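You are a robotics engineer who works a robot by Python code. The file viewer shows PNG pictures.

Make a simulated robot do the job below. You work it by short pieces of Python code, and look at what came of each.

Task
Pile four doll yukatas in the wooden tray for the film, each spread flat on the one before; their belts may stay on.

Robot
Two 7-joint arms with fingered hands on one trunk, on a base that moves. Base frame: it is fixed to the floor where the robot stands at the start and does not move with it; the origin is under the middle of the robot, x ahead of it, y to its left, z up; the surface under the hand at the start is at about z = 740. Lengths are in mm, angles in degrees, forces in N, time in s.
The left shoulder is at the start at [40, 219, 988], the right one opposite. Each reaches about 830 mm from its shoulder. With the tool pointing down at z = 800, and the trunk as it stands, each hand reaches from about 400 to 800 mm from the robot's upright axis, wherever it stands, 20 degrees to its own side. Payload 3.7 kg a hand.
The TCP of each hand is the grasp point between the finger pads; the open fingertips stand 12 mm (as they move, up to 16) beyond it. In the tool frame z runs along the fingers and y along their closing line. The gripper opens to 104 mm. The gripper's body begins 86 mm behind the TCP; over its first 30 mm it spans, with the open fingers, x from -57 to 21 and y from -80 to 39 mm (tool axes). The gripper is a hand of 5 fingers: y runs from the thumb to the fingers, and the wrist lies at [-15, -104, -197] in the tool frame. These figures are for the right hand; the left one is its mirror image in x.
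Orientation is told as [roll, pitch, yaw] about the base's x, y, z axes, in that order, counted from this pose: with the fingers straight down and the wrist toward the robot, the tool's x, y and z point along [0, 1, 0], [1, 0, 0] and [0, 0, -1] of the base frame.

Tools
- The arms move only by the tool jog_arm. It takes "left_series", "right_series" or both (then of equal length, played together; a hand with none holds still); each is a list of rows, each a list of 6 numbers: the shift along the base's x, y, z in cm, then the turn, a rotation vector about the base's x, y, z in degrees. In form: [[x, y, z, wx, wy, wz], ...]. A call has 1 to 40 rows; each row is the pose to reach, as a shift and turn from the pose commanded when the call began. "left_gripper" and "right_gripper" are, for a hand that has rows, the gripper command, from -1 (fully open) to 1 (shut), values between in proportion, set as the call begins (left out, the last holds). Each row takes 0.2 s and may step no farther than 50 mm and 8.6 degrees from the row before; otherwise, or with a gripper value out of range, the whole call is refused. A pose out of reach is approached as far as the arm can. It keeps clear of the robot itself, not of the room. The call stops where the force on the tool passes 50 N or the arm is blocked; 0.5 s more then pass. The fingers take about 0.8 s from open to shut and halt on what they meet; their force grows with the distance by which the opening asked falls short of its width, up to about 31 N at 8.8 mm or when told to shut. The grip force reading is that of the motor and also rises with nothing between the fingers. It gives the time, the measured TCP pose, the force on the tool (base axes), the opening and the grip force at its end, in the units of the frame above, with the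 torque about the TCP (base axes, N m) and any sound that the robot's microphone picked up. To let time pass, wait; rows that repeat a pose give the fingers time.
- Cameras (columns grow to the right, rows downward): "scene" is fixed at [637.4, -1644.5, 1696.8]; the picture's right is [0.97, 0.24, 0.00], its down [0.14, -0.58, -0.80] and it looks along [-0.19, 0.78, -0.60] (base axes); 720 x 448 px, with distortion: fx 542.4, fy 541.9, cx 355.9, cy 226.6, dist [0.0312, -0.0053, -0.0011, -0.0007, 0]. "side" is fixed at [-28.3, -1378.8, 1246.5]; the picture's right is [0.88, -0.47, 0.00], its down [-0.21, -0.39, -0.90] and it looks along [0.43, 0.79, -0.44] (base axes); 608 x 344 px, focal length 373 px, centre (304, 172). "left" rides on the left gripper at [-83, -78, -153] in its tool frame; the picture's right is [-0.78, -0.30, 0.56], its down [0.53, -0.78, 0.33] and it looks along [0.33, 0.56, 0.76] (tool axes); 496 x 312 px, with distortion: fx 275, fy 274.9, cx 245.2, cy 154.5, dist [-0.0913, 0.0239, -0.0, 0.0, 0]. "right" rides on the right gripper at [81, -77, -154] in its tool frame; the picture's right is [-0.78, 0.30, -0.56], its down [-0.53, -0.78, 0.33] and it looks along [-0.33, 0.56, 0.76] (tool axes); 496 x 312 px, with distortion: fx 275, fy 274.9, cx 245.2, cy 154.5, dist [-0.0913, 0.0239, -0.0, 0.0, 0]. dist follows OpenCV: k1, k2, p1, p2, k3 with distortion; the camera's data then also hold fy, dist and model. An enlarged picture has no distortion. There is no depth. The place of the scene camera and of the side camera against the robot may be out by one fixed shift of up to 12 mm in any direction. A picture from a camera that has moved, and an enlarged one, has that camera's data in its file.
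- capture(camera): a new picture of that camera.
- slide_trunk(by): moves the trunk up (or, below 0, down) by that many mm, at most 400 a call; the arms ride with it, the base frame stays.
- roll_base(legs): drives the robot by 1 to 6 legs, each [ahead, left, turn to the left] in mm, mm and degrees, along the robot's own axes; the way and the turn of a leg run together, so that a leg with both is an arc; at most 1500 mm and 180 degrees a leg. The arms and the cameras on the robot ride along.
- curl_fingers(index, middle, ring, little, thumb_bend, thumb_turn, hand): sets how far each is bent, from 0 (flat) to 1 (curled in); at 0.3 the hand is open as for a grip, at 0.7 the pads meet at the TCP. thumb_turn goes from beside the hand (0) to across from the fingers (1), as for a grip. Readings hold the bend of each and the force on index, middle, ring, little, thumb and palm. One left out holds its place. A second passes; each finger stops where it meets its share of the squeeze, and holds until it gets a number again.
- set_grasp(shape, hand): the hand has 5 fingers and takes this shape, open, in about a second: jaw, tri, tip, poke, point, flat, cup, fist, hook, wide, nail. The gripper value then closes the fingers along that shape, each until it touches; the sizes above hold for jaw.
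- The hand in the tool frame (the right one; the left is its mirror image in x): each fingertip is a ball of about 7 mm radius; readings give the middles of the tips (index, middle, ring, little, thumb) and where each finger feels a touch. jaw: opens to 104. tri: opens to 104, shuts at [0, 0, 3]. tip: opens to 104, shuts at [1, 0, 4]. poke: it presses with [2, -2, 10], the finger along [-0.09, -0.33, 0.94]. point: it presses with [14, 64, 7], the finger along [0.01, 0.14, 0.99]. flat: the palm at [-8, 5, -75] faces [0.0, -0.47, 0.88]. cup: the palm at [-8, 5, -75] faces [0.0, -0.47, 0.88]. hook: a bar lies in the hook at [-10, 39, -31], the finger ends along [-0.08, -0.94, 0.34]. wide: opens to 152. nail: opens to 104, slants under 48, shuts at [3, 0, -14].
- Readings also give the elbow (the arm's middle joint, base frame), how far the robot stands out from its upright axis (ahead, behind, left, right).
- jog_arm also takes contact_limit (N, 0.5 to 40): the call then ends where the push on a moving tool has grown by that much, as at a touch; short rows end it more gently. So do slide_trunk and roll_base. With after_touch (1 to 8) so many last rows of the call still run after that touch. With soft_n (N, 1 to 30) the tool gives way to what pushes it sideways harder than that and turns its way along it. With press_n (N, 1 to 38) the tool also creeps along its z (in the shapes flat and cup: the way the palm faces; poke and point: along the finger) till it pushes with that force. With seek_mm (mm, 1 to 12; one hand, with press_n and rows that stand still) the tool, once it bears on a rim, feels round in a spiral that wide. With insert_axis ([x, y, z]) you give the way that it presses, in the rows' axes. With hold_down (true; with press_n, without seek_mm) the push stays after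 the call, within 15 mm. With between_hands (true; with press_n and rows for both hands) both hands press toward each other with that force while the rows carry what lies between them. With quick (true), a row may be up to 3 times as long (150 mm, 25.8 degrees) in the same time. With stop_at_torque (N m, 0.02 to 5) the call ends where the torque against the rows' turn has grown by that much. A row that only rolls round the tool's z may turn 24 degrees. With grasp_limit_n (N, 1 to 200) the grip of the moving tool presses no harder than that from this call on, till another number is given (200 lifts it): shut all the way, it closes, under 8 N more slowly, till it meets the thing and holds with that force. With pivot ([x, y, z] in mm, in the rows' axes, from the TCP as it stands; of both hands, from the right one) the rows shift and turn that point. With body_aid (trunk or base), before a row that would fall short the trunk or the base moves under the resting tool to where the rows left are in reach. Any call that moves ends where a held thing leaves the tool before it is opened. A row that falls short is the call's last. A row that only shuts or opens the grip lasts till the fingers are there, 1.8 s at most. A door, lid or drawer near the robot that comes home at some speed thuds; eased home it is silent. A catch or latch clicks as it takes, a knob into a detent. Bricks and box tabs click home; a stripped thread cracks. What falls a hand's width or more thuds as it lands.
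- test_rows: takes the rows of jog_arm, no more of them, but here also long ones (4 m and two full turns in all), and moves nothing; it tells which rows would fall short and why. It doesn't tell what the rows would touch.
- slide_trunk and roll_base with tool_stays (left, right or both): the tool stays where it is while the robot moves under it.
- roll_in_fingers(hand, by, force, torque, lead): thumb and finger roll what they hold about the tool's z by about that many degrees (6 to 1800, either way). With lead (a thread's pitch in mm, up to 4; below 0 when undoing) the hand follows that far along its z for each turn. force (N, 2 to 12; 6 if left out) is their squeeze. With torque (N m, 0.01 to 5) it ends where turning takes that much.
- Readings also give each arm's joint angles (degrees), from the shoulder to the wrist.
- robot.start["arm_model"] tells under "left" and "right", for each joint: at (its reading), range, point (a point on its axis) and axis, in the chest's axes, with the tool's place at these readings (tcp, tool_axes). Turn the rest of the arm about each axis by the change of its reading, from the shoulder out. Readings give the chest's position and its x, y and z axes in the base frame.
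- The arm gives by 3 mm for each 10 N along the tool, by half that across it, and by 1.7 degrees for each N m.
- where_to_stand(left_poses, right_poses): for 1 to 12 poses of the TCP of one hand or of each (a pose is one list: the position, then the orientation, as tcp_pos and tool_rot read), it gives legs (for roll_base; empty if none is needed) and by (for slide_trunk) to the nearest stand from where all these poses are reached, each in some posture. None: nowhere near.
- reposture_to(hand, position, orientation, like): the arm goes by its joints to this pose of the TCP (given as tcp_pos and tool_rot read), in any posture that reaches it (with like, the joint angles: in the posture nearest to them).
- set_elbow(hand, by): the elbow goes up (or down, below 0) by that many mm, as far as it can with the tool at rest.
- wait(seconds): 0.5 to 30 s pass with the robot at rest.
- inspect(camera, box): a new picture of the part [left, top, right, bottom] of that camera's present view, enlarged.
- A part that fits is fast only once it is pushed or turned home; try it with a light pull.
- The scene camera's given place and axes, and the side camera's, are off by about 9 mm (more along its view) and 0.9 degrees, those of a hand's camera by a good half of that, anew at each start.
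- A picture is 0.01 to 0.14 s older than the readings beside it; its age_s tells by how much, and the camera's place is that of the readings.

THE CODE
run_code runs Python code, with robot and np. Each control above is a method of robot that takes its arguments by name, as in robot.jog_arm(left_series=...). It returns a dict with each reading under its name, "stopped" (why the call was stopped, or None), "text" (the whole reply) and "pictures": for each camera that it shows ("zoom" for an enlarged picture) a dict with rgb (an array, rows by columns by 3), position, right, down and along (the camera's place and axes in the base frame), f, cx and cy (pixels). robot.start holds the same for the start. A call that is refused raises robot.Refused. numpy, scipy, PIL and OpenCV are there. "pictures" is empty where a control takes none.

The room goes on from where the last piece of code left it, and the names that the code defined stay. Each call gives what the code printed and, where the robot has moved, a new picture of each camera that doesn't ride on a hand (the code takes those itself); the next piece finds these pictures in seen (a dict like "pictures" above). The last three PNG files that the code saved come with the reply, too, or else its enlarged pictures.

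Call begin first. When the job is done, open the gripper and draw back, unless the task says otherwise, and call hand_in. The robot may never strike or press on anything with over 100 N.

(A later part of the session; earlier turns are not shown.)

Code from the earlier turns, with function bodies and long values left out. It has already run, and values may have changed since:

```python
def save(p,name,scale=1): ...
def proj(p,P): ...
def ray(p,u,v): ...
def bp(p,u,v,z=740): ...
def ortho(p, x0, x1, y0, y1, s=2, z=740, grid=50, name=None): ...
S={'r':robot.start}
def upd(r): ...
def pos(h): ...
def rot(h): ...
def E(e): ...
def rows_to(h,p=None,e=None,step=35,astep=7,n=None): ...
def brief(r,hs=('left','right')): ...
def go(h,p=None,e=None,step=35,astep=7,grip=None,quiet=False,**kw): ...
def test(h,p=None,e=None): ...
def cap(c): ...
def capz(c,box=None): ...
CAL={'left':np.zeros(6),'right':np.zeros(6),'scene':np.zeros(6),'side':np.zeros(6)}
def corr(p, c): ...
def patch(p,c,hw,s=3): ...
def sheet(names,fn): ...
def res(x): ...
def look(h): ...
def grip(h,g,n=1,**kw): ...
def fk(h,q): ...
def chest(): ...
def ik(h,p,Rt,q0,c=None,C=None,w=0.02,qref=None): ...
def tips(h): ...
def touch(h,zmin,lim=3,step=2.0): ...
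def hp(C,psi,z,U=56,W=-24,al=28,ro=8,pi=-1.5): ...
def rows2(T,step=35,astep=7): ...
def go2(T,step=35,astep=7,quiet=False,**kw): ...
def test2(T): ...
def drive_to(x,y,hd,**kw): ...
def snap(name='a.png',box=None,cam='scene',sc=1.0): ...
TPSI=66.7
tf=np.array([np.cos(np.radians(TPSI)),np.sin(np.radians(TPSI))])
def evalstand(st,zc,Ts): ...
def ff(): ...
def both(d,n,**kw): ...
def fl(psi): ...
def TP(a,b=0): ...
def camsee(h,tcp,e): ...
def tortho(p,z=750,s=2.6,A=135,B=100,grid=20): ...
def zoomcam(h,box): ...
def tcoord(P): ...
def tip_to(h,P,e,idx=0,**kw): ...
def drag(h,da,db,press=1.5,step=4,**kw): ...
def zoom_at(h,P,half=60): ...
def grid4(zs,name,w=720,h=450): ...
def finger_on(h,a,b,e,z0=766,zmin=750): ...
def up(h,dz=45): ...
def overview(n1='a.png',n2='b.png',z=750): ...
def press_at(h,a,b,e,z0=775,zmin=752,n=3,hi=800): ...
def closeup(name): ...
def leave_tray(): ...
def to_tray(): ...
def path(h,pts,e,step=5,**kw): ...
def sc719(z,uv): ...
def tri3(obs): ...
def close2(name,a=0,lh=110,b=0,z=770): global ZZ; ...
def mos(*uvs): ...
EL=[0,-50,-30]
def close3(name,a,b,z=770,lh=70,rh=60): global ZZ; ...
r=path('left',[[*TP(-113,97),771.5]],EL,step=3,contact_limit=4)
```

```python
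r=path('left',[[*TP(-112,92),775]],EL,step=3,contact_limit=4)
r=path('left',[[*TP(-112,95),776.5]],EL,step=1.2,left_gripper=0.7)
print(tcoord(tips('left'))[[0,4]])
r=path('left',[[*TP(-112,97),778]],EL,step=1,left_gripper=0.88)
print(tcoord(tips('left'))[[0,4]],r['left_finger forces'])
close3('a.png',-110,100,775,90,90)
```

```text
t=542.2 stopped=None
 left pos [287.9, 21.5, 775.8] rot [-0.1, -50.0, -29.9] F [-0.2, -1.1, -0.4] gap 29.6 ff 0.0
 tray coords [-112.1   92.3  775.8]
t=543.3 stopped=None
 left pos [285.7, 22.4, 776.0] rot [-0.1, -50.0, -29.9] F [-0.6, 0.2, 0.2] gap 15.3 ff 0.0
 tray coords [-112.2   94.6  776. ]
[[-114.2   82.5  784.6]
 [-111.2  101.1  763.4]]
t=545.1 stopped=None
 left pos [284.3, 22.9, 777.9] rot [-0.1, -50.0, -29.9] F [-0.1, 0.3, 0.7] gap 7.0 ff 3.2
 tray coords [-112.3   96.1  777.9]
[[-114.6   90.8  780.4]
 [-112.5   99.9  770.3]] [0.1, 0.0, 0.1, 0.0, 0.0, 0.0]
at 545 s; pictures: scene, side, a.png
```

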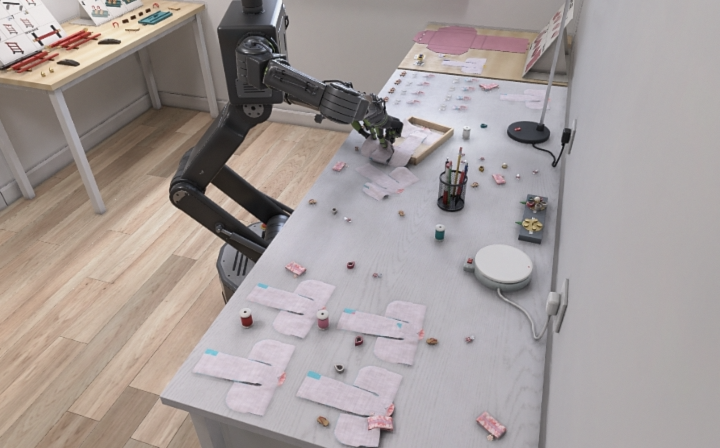

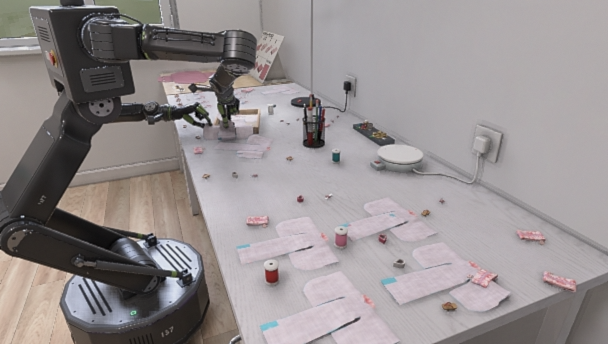

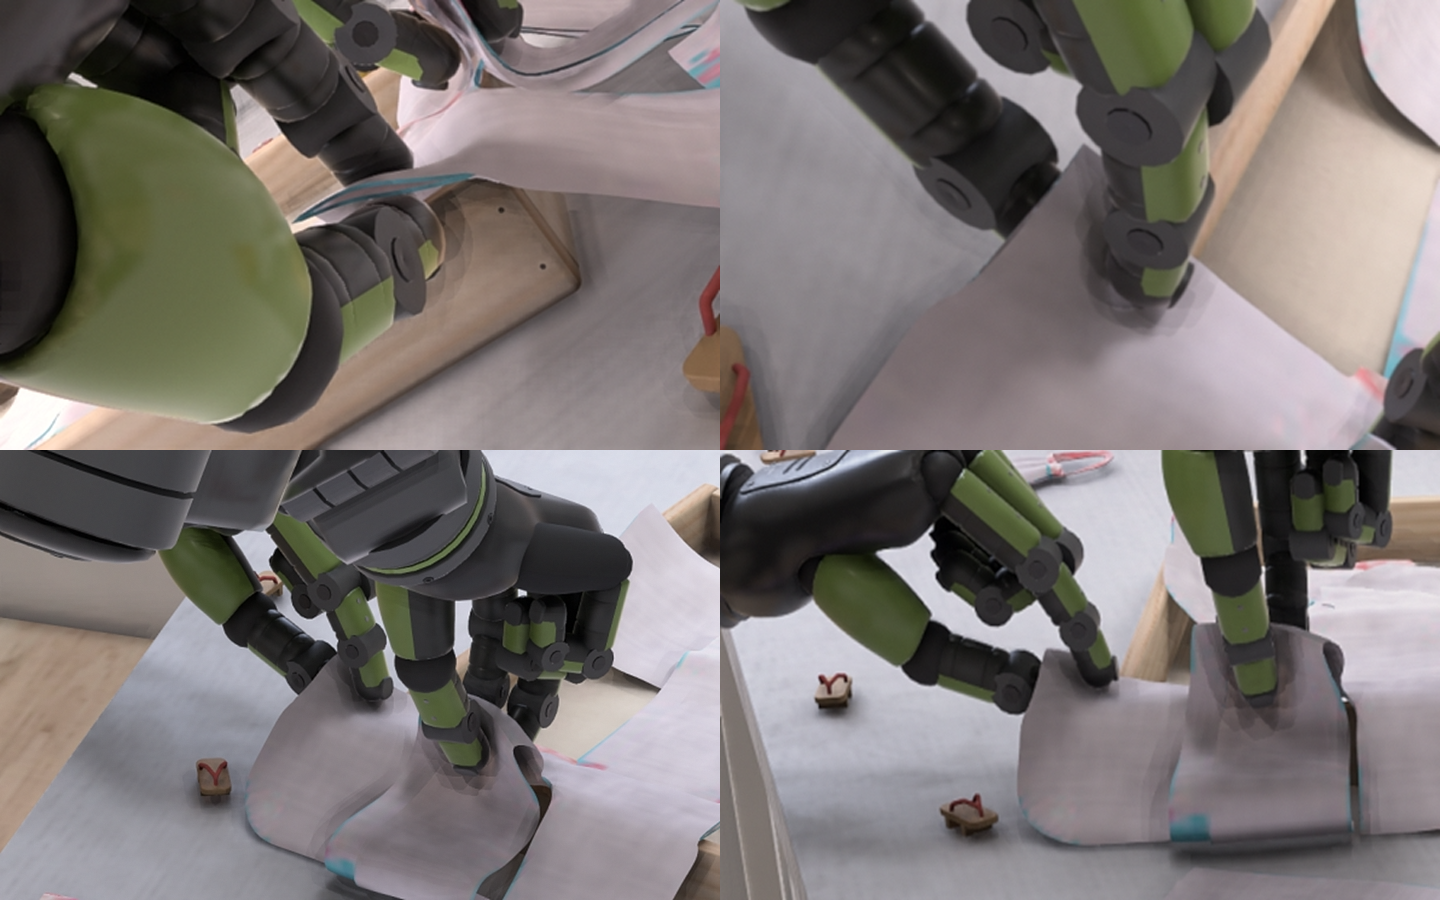

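```python
def mv2(L,R,n,eL=None,eR=None,**kw):
    out={}
    for h,T,e in (('left',L,eL),('right',R,eR)):
        if T is None: continue
        rows,_=rows_to(h,[*TP(T[0],T[1]),T[2]],e,n=n); out[h+'_series']=rows
    r=upd(robot.jog_arm(**out,**kw)); brief(r); print(' L',tcoord(pos('left')),' R',tcoord(pos('right'))); return r
r=mv2((-112,95,793),None,5,EL)
r=mv2((-110,57,794),(-131,-12,787),12,EL,[0,-6,TPSI])
close3('a.png',-110,0,775,200,200)
```

```text
t=546.4 stopped=None
 left pos [285.8, 23.1, 792.7] rot [0.0, -49.8, -30.0] F [0.5, -0.3, 0.8] gap 4.0 ff 0.5
 right pos [340.9, -23.7, 785.0] rot [-0.3, -4.1, 66.7] F [0.0, 0.4, 0.4] gap 7.8 ff 8.4
 L [-111.5   94.8  792.7]  R [-132.7   25.7  785. ]
t=549.8 stopped=None
 left pos [320.6, 10.7, 793.1] rot [0.5, -50.2, -30.4] F [0.0, -0.2, -0.7] gap 4.8 ff 0.9
 right pos [376.8, -37.5, 788.5] rot [0.3, -6.1, 66.6] F [0.6, -0.3, 0.1] gap 7.8 ff 8.1
 L [-109.1   58.   793.1]  R [-131.2  -12.7  788.5]
at 550 s; pictures: scene, side, a.png
```

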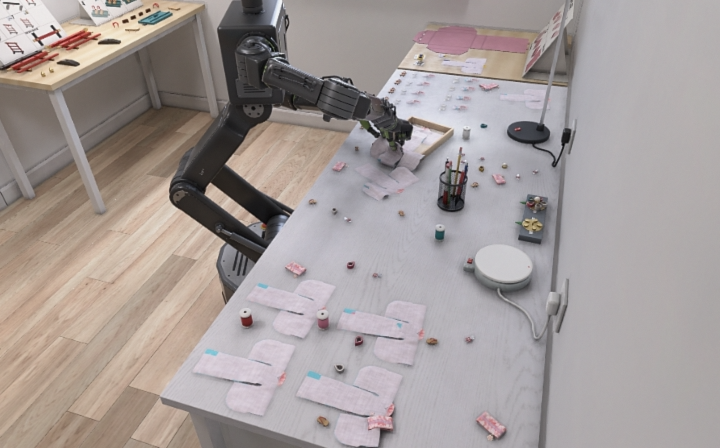

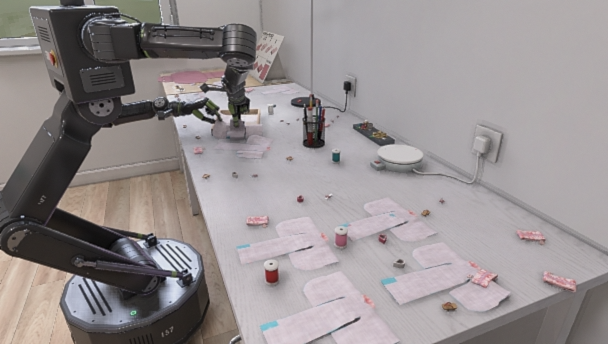

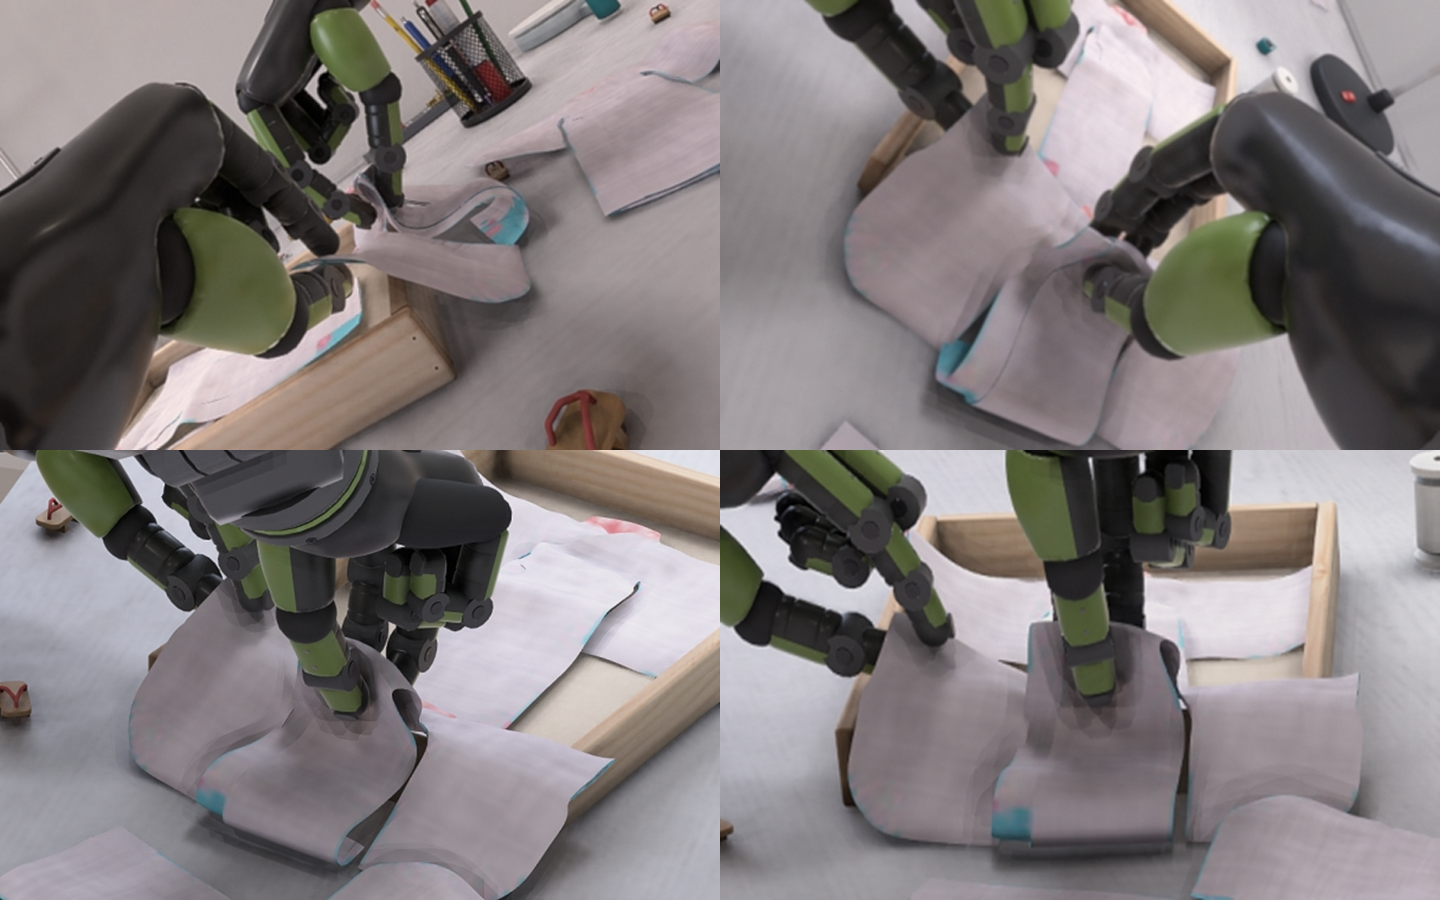

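```python
r=grip('left',1,n=3,grasp_limit_n=4); brief(r,('left',)); print(r['left_fingertips'])
r=mv2((-75,58,794),(-96,-12,789),10,EL,[0,-8,TPSI])
close3('a.png',-110,0,775,200,200)
```

```text
t=550.9 stopped=None
 left pos [320.6, 10.7, 793.1] rot [0.5, -50.2, -30.4] F [0.1, -0.1, -0.8] gap 1.1 ff 4.0
[[-1.0, 6.2, 4.2], [7.9, -2.8, -53.4], [25.1, -5.8, -62.3], [35.4, -7.5, -66.9], [-0.8, -7.6, 2.6]]
t=553.4 stopped=None
 left pos [335.0, 41.8, 794.1] rot [-0.1, -49.8, -30.2] F [-0.1, 0.1, -0.4] gap 2.7 ff 4.1
 right pos [389.2, -5.8, 788.2] rot [0.3, -8.0, 67.1] F [-0.1, 0.0, -0.4] gap 7.8 ff 7.9
 L [-74.9  57.  794.1]  R [-97.1 -11.6 788.2]
at 556 s; pictures: scene, side, a.png
```

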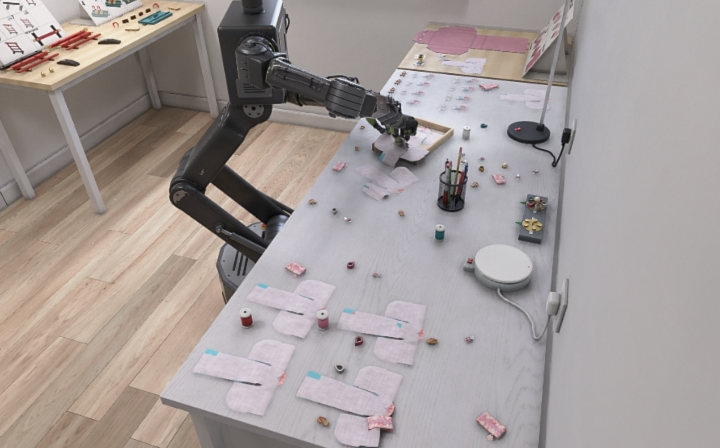

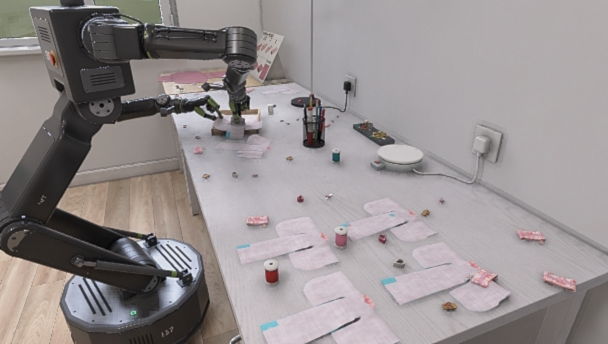

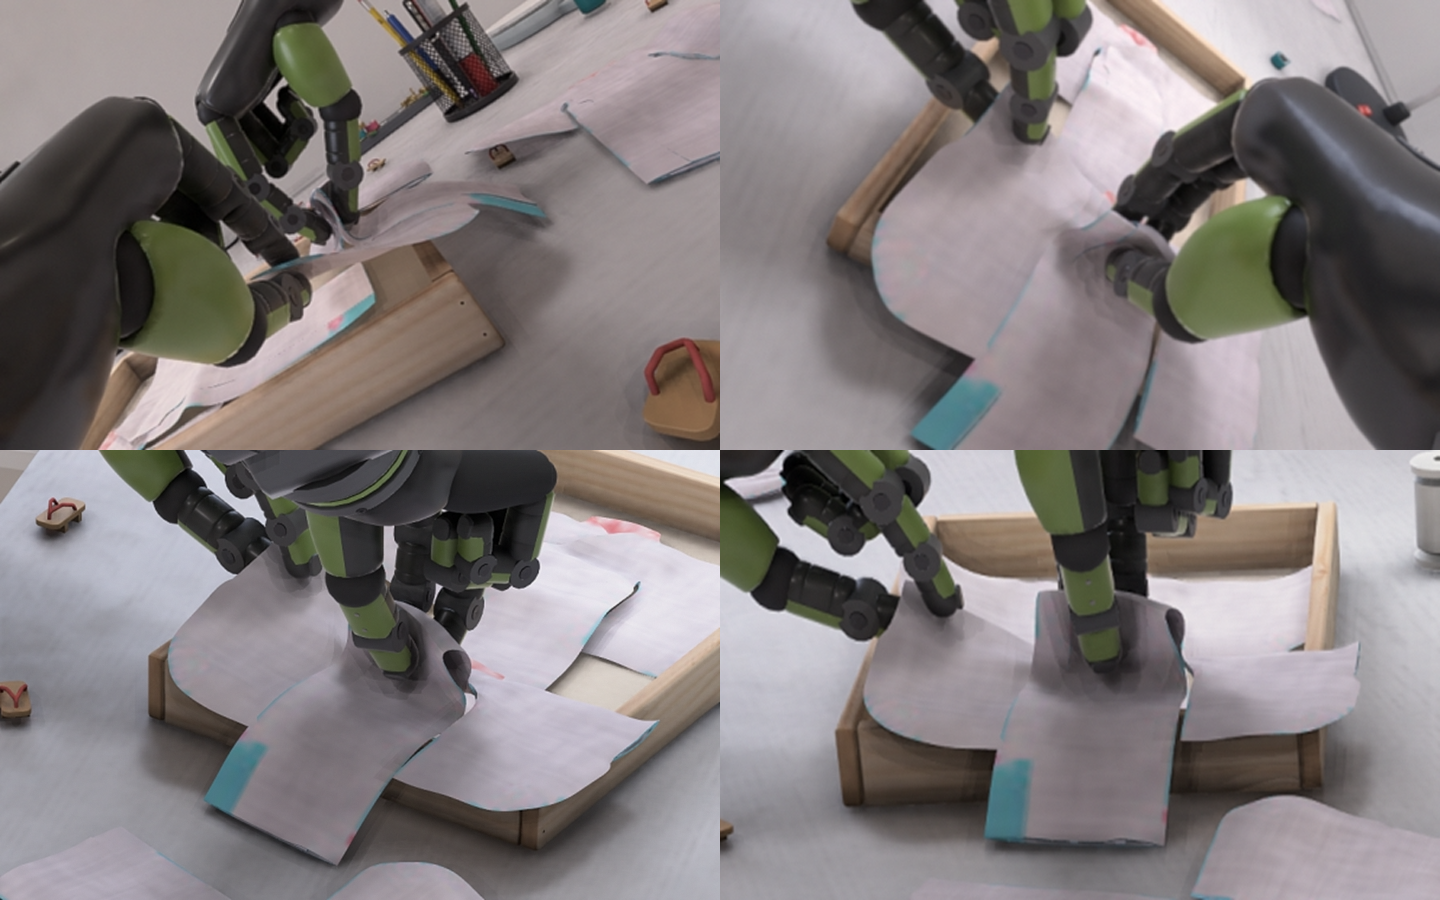

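```python
r=mv2((-5,58,796),(-26,-12,790),14,EL,[0,-10,TPSI])
close3('a.png',-40,0,775,200,200)
```

```text
t=561.2 stopped=None
 left pos [361.2, 107.3, 796.3] rot [0.3, -50.1, -29.9] F [0.5, -0.1, -0.3] gap 2.7 ff 3.8
 right pos [417.5, 61.9, 788.9] rot [-0.3, -9.7, 66.7] F [0.2, 0.5, -0.8] gap 7.8 ff 8.3
 L [ -4.3  58.9 796.3]  R [-23.8 -10.8 788.9]
at 561 s; pictures: scene, side, a.png
```

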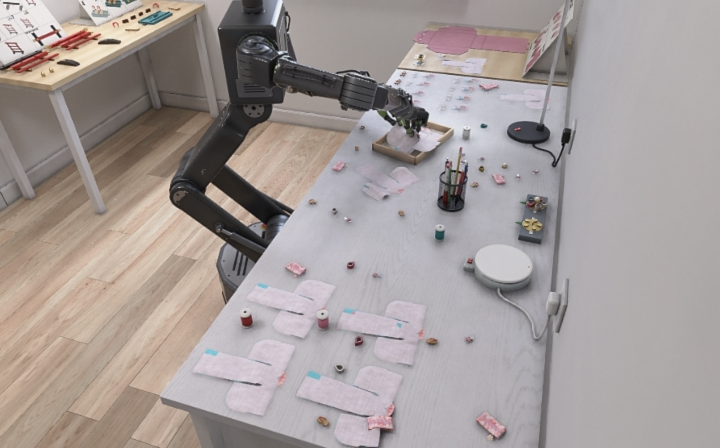

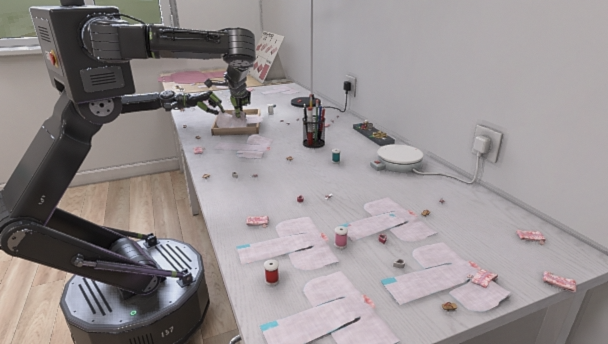

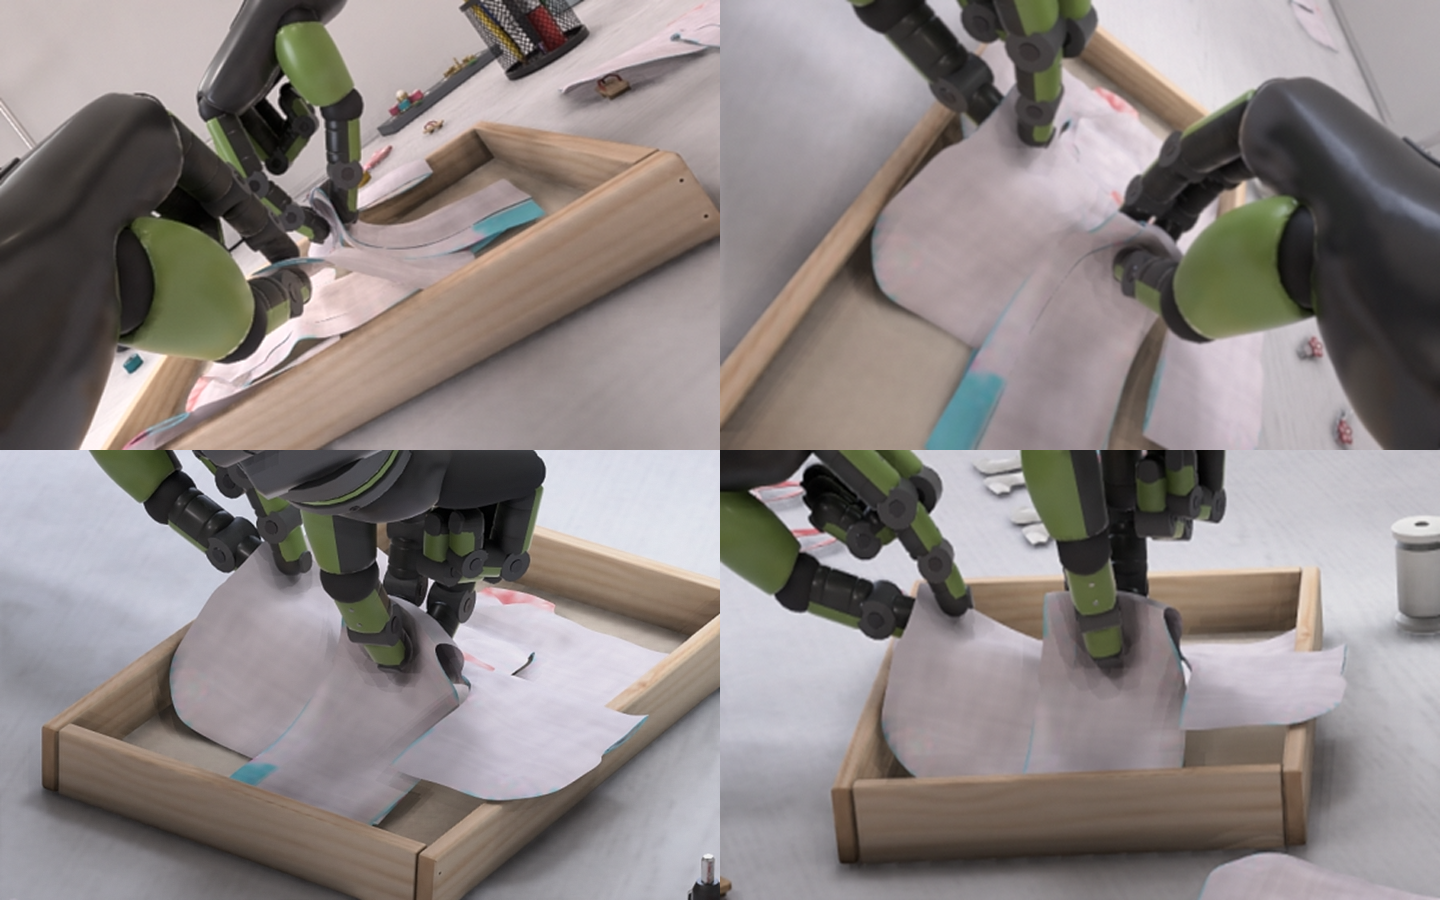

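```python
r=mv2((40,58,798),(19,-12,791),10,EL,[0,-10,TPSI])
close3('a.png',0,0,770,200,200)
```

```text
t=563.8 stopped=None
 left pos [380.2, 148.6, 797.8] rot [-0.6, -50.1, -29.6] F [0.8, -0.3, 0.0] gap 2.7 ff 3.7
 right pos [435.4, 100.7, 791.9] rot [0.2, -9.9, 66.7] F [0.4, 0.3, 0.4] gap 7.8 ff 8.5
 L [ 41.1  57.8 797.8]  R [ 18.9 -11.9 791.9]
at 564 s; pictures: scene, side, a.png
```

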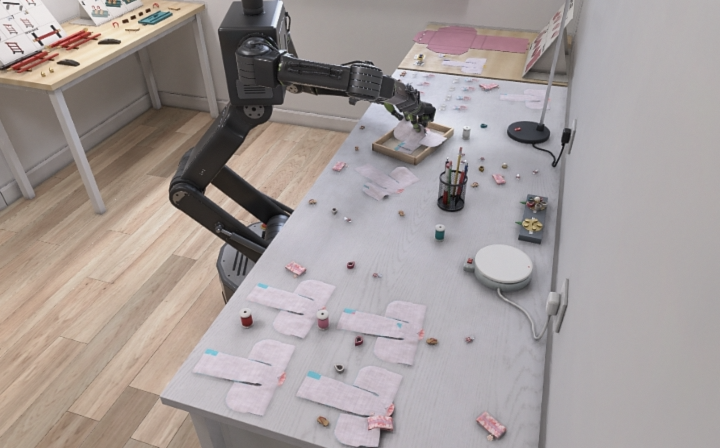

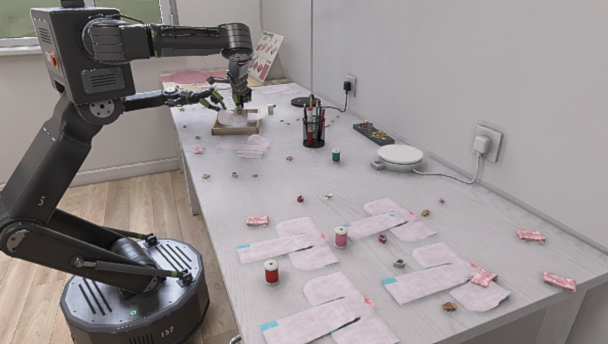

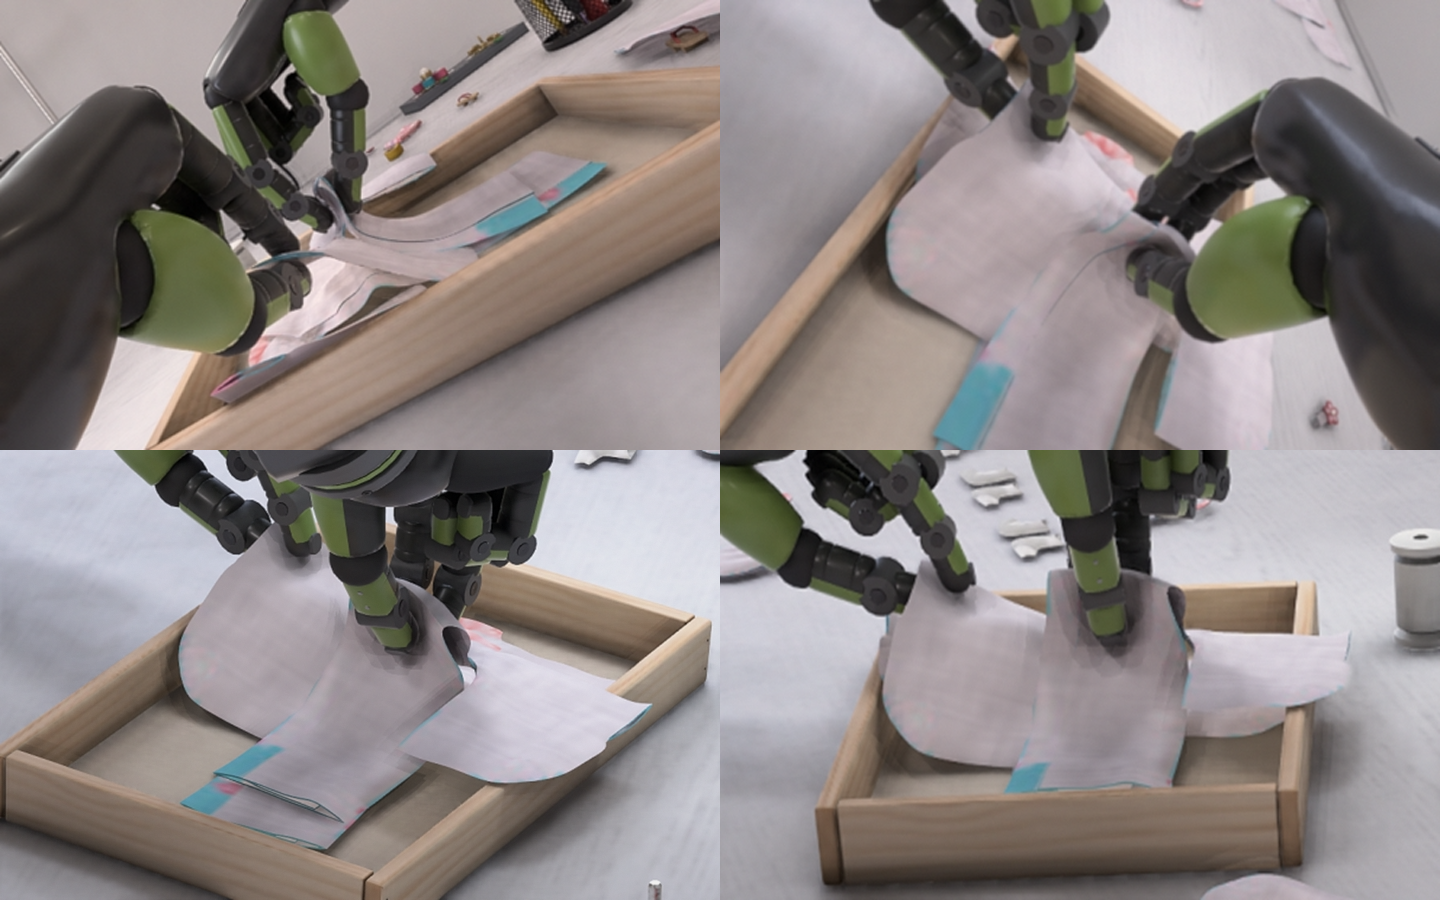

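```python
r=mv2((84,60,798),(63,-10,790),10,EL,[0,-10,TPSI])
r=mv2((85,75,795),(64,4,786),6,EL,[0,-8,TPSI])
close3('a.png',50,0,770,200,200)
```

```text
t=567.1 stopped=None
 left pos [395.0, 186.2, 799.6] rot [0.3, -50.2, -30.3] F [-0.2, -0.9, -0.1] gap 2.7 ff 4.1
 right pos [451.3, 142.1, 789.2] rot [0.2, -10.4, 66.6] F [-0.3, -0.2, 0.1] gap 7.8 ff 8.1
 L [ 81.5  59.  799.6]  R [ 63.3 -10.1 789.2]
t=568.6 stopped=None
 left pos [381.2, 196.7, 794.5] rot [-0.5, -49.7, -29.8] F [-0.2, 0.1, -0.1] gap 2.7 ff 3.8
 right pos [439.5, 146.8, 785.3] rot [-0.1, -7.8, 66.5] F [0.5, -0.2, 0.0] gap 7.8 ff 8.4
 L [ 85.7  75.9 794.5]  R [ 62.9   2.6 785.3]
at 569 s; pictures: scene, side, a.png
```

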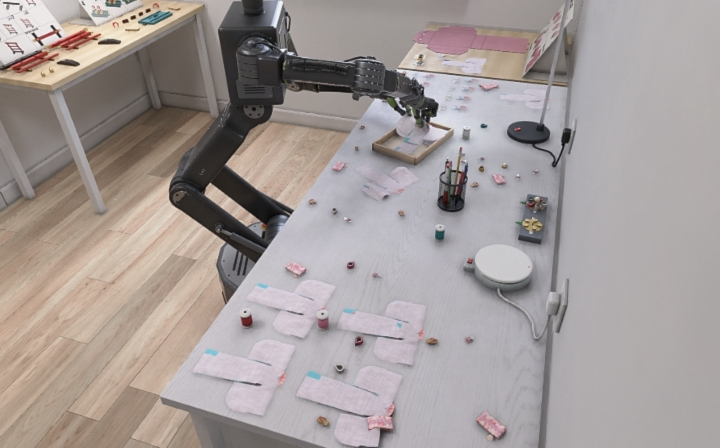

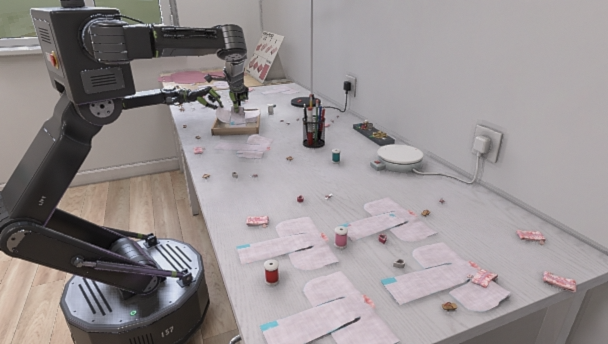

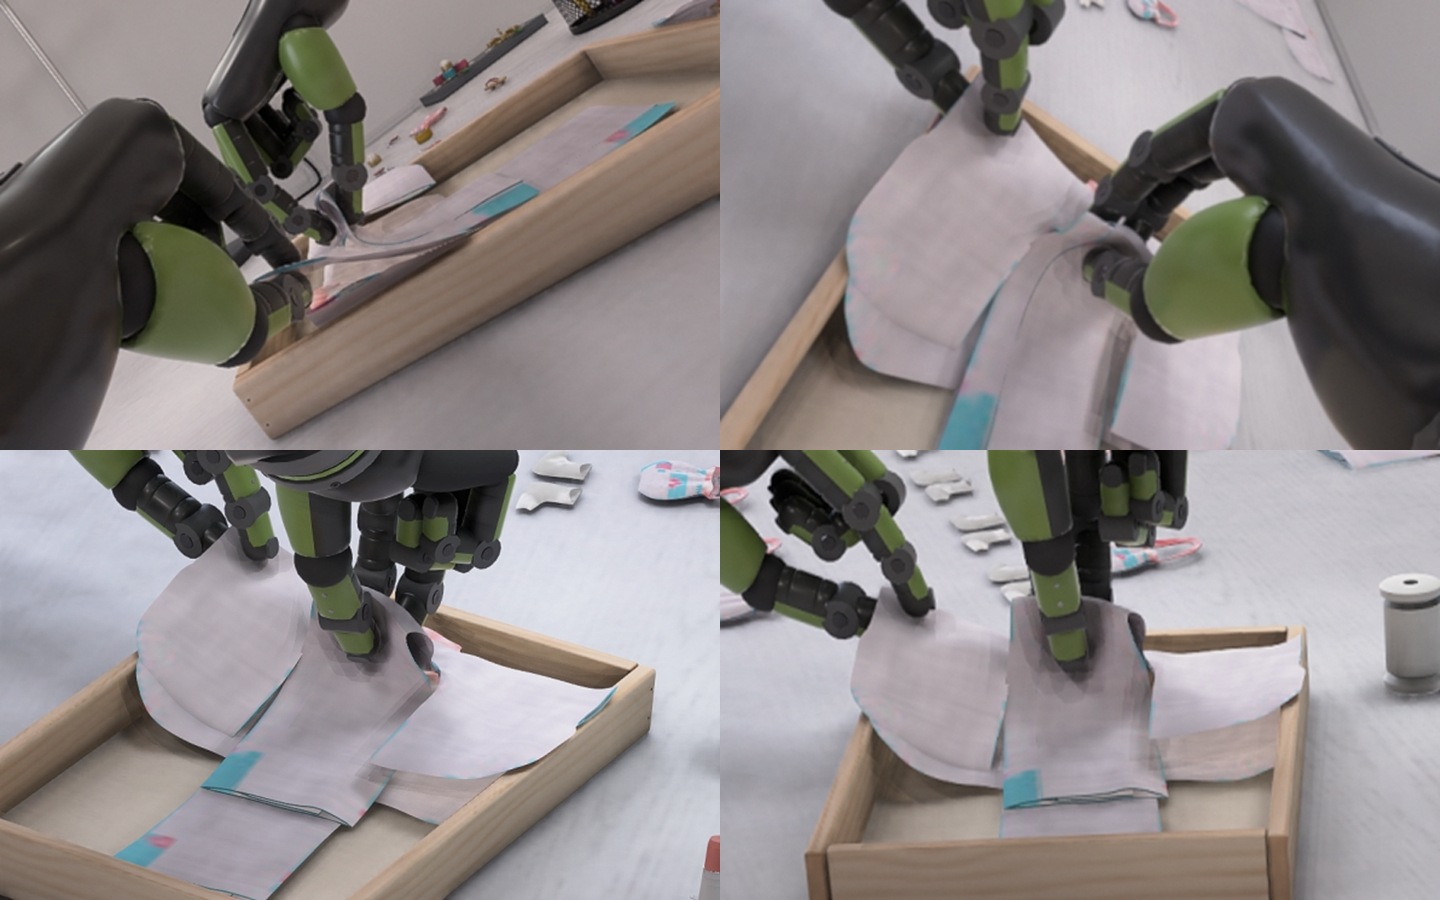

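```python
r=mv2((85,74,794),(64,3.5,779),3,EL,[0,-7,TPSI])
r=grip('left',0.75,n=3)
r=path('left',[[*TP(85,112),797]],EL,step=5)
r=path('left',[[*TP(85,140),830]],EL,step=12)
r=path('right',[[*TP(65,3.5),762]],[0,-3,TPSI],step=2.5)
print(tcoord(tips('right')))
close3('a.png',50,0,760,200,200)
```

```text
t=569.8 stopped=None
 left pos [381.4, 194.6, 794.1] rot [0.0, -50.2, -29.6] F [-0.5, -0.4, -0.3] gap 2.7 ff 4.0
 right pos [437.2, 149.3, 780.2] rot [-0.2, -7.2, 66.7] F [0.5, -0.4, -0.8] gap 7.8 ff 8.2
 L [ 83.8  74.9 794.1]  R [ 64.3   5.7 780.2]
t=573.1 stopped=None
 left pos [350.7, 210.9, 796.3] rot [0.6, -49.8, -30.5] F [0.8, 0.1, -0.6] gap 15.1 ff 0.1
 tray coords [ 86.7 109.5 796.3]
t=574.4 stopped=None
 left pos [321.0, 221.3, 832.3] rot [-0.2, -50.2, -29.8] F [-0.1, 0.3, -0.2] gap 15.1 ff 0.1
 tray coords [ 84.5 140.9 832.3]
t=576.4 stopped=None
 right pos [441.2, 148.5, 761.1] rot [0.1, -2.6, 67.0] F [0.1, -0.1, 0.5] gap 7.8 ff 8.1
 tray coords [ 65.1   1.7 761.1]
[[ 74.4   9.2 757.9]
 [ 74.4  -8.1 757.9]
 [ 58.2 -23.1 825.2]
 [ 55.5 -35.2 832.2]
 [ 58.6   3.1 760.2]]
at 576 s; pictures: scene, side, a.png
```

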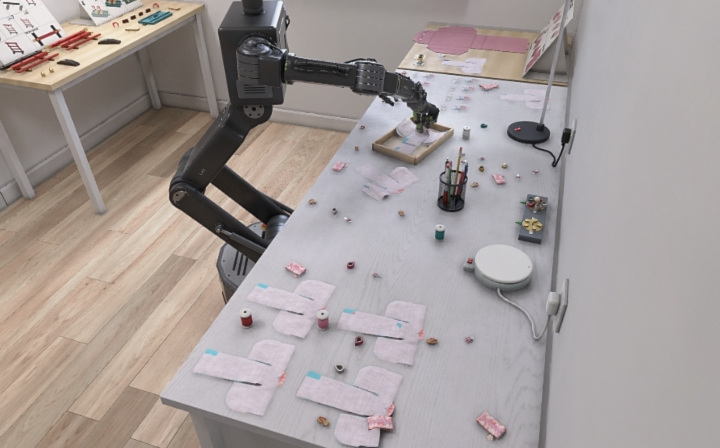

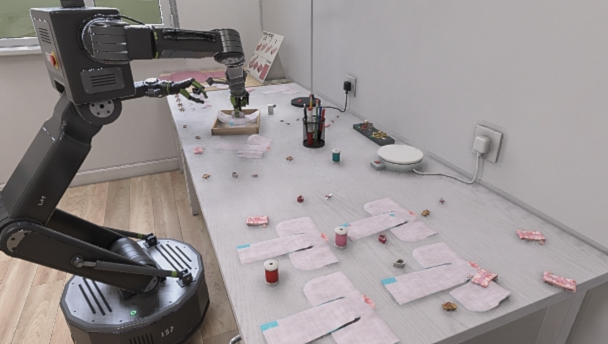

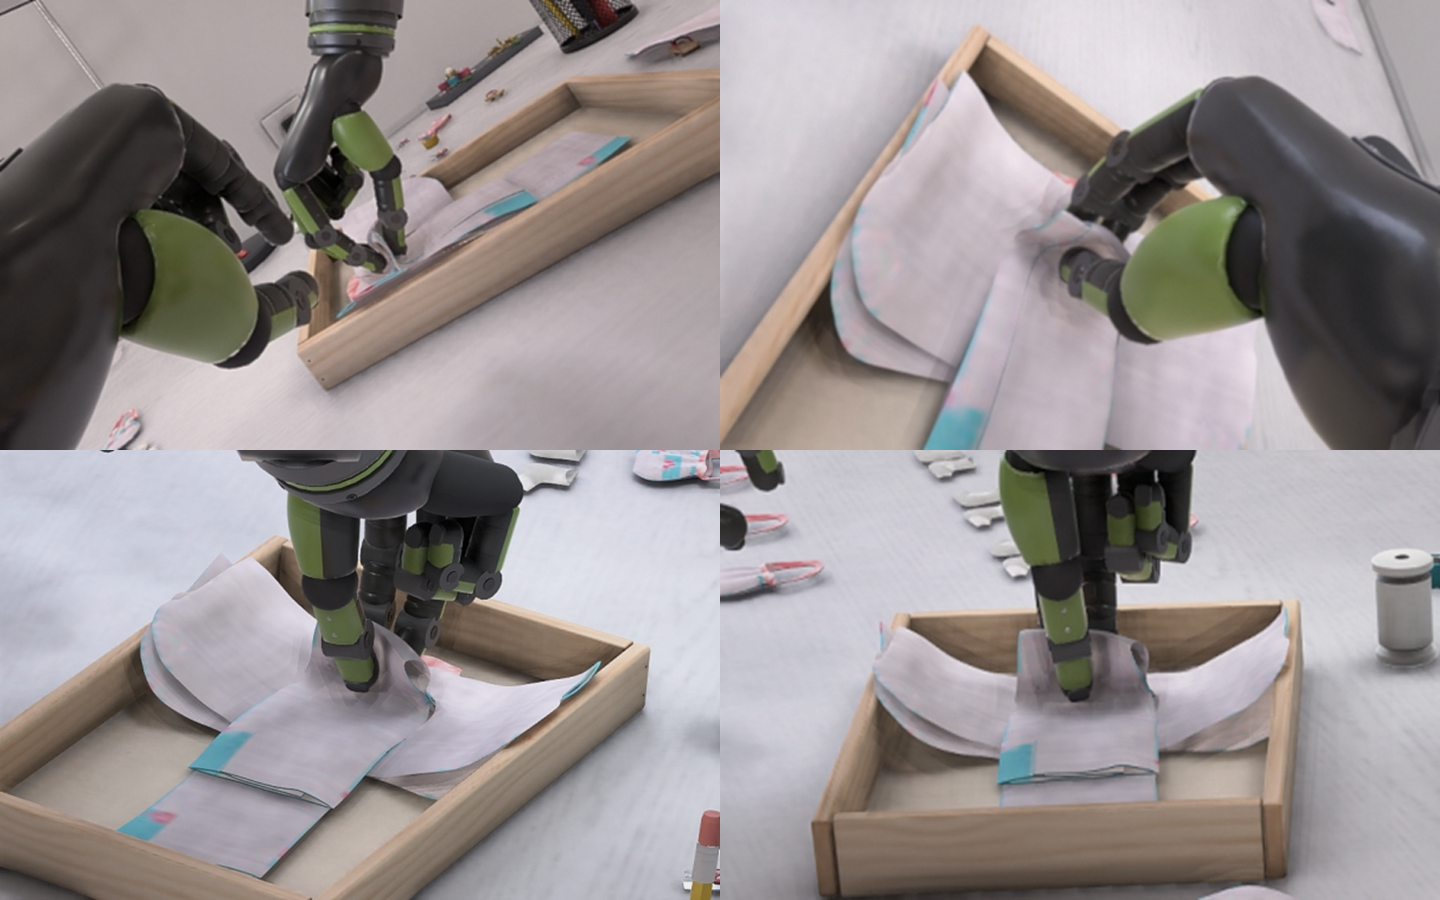

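```python
r=path('right',[[*TP(65,3.5),759]],[0,-2,TPSI],step=1.5)
r=upd(robot.jog_arm(right_series=[[0]*6]*4,press_n=3)); brief(r,('right',)); print(tcoord(tips('right'))[[0,1,4]].tolist(),r['right_finger forces'])
def spread(gap,back,press=3):
    d=-back*tf
    rows=[[d[0]/10,d[1]/10,0,0,0,0]]*3
    r=upd(robot.jog_arm(right_series=rows,right_gripper=1-gap/52,press_n=press)); brief(r,('right',)); print(tcoord(tips('right'))[[0,1,4]].tolist(),r['right_finger forces']); return r
spread(15,3); spread(25,5)
close3('a.png',20,0,760,200,200)
```

```text
t=577.1 stopped=None
 right pos [438.6, 147.8, 759.7] rot [0.0, -2.6, 66.6] F [-1.1, 0.2, 0.1] gap 7.8 ff 7.9
 tray coords [ 63.5   3.8 759.7]
t=578.1 stopped=None
 right pos [439.3, 148.5, 757.4] rot [0.0, -2.6, 66.5] F [-0.3, -0.9, 4.0] gap 7.8 ff 8.4
[[73.7, 10.8, 754.2], [73.6, -6.5, 754.2], [57.8, 4.9, 756.5]] [0.1, 0.1, 0.0, 0.0, 0.0, 0.1]
t=579.2 stopped=None
 right pos [437.5, 147.8, 759.4] rot [0.1, -2.6, 66.5] F [0.5, 0.9, 3.1] gap 18.6 ff 2.6
[[79.0, 13.5, 756.4], [77.8, -5.0, 756.1], [47.0, 5.1, 756.0]] [0.1, 0.0, 0.0, 0.0, 0.0, 0.0]
t=580.2 stopped=None
 right pos [436.9, 141.4, 758.8] rot [0.1, -2.6, 66.4] F [1.4, 1.7, 3.8] gap 26.7 ff 0.1
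[[76.2, 10.6, 756.2], [75.8, -5.7, 755.7], [37.3, 3.0, 756.5]] [0.1, 0.1, 0.1, 0.0, 0.0, 0.1]
at 580 s; pictures: scene, side, a.png
```

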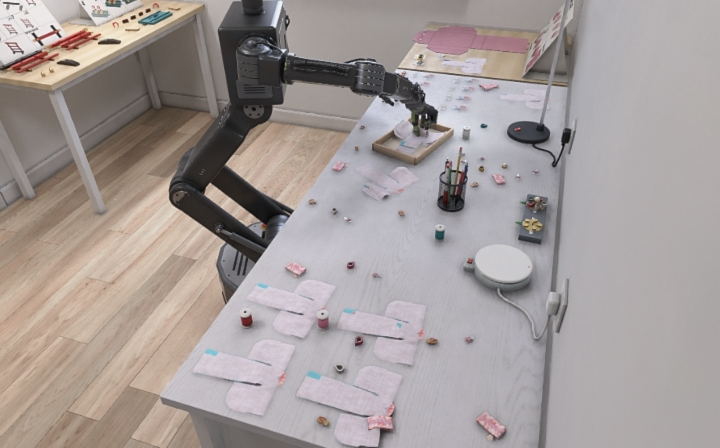

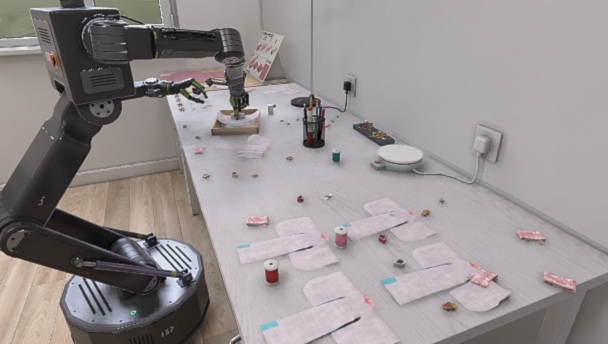

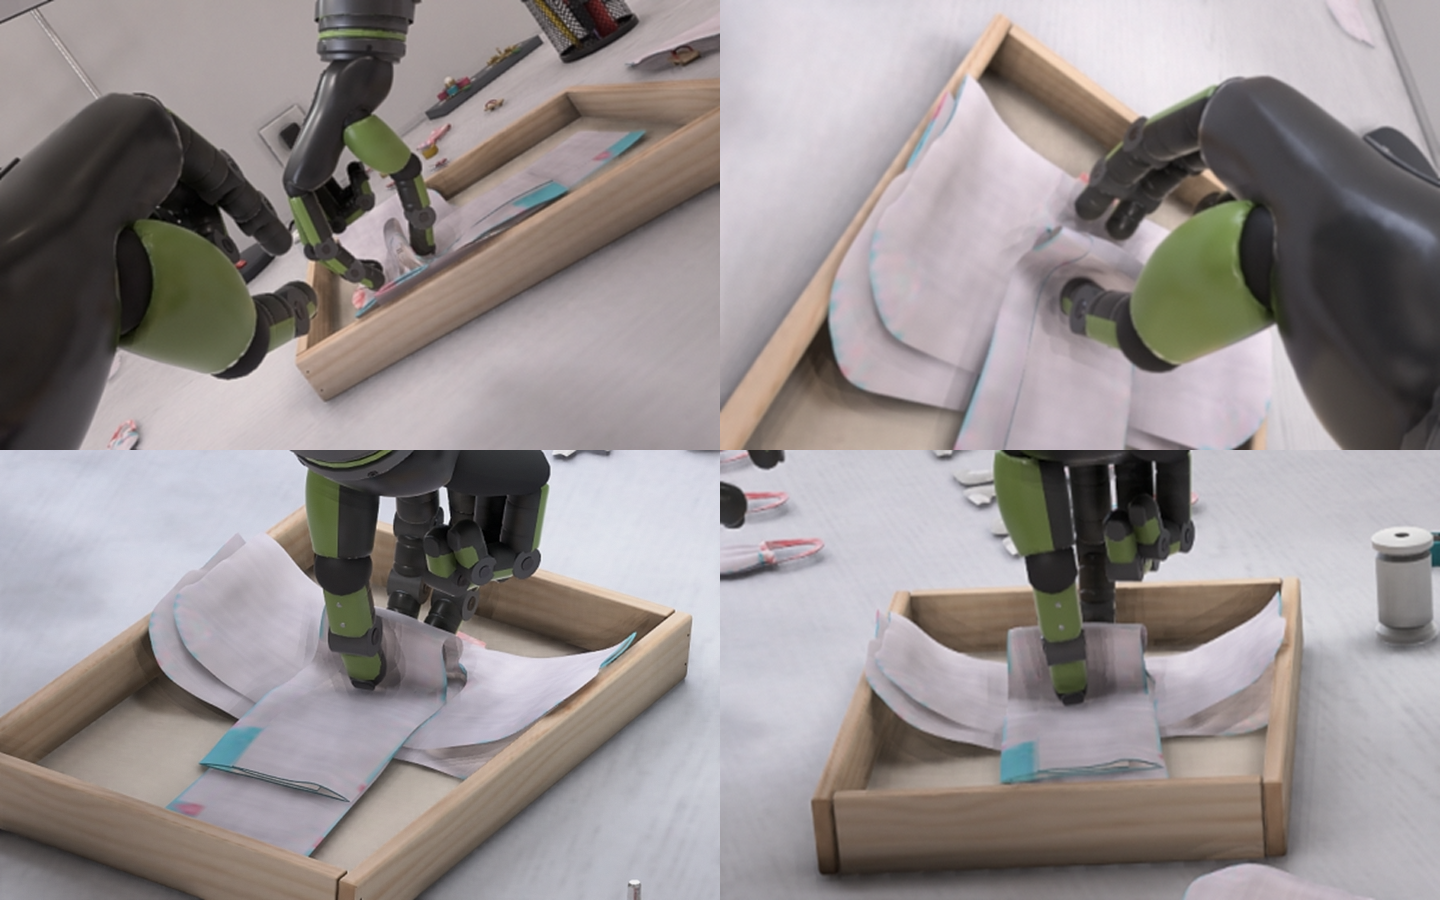

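```python
spread(36,6); spread(47,6); spread(58,6)
close3('a.png',10,0,760,200,200)
```

```text
t=581.3 stopped=None
 right pos [434.0, 137.3, 761.1] rot [0.1, -2.4, 66.5] F [0.7, 0.0, 4.0] gap 39.8 ff 0.2
[[76.7, 11.3, 758.0], [77.0, -5.0, 758.3], [21.6, 3.9, 757.2]] [0.1, 0.0, 0.0, 0.0, 0.0, 0.0]
t=582.3 stopped=None
 right pos [431.1, 130.7, 760.2] rot [0.1, -2.4, 66.5] F [1.0, -0.1, 3.2] gap 48.7 ff 0.0
[[75.0, 13.1, 757.3], [76.2, -5.1, 757.4], [11.1, 4.3, 756.0]] [0.1, 0.1, 0.0, 0.0, 0.1, 0.1]
t=583.4 stopped=None
 right pos [427.8, 125.2, 760.3] rot [0.1, -2.4, 66.5] F [1.1, 1.1, 4.0] gap 60.1 ff 0.0
[[74.7, 13.3, 757.6], [74.9, -4.2, 757.7], [-0.7, 5.1, 755.2]] [0.0, 0.0, 0.0, 0.1, 0.0, 0.0]
at 584 s; pictures: scene, side, a.png
```

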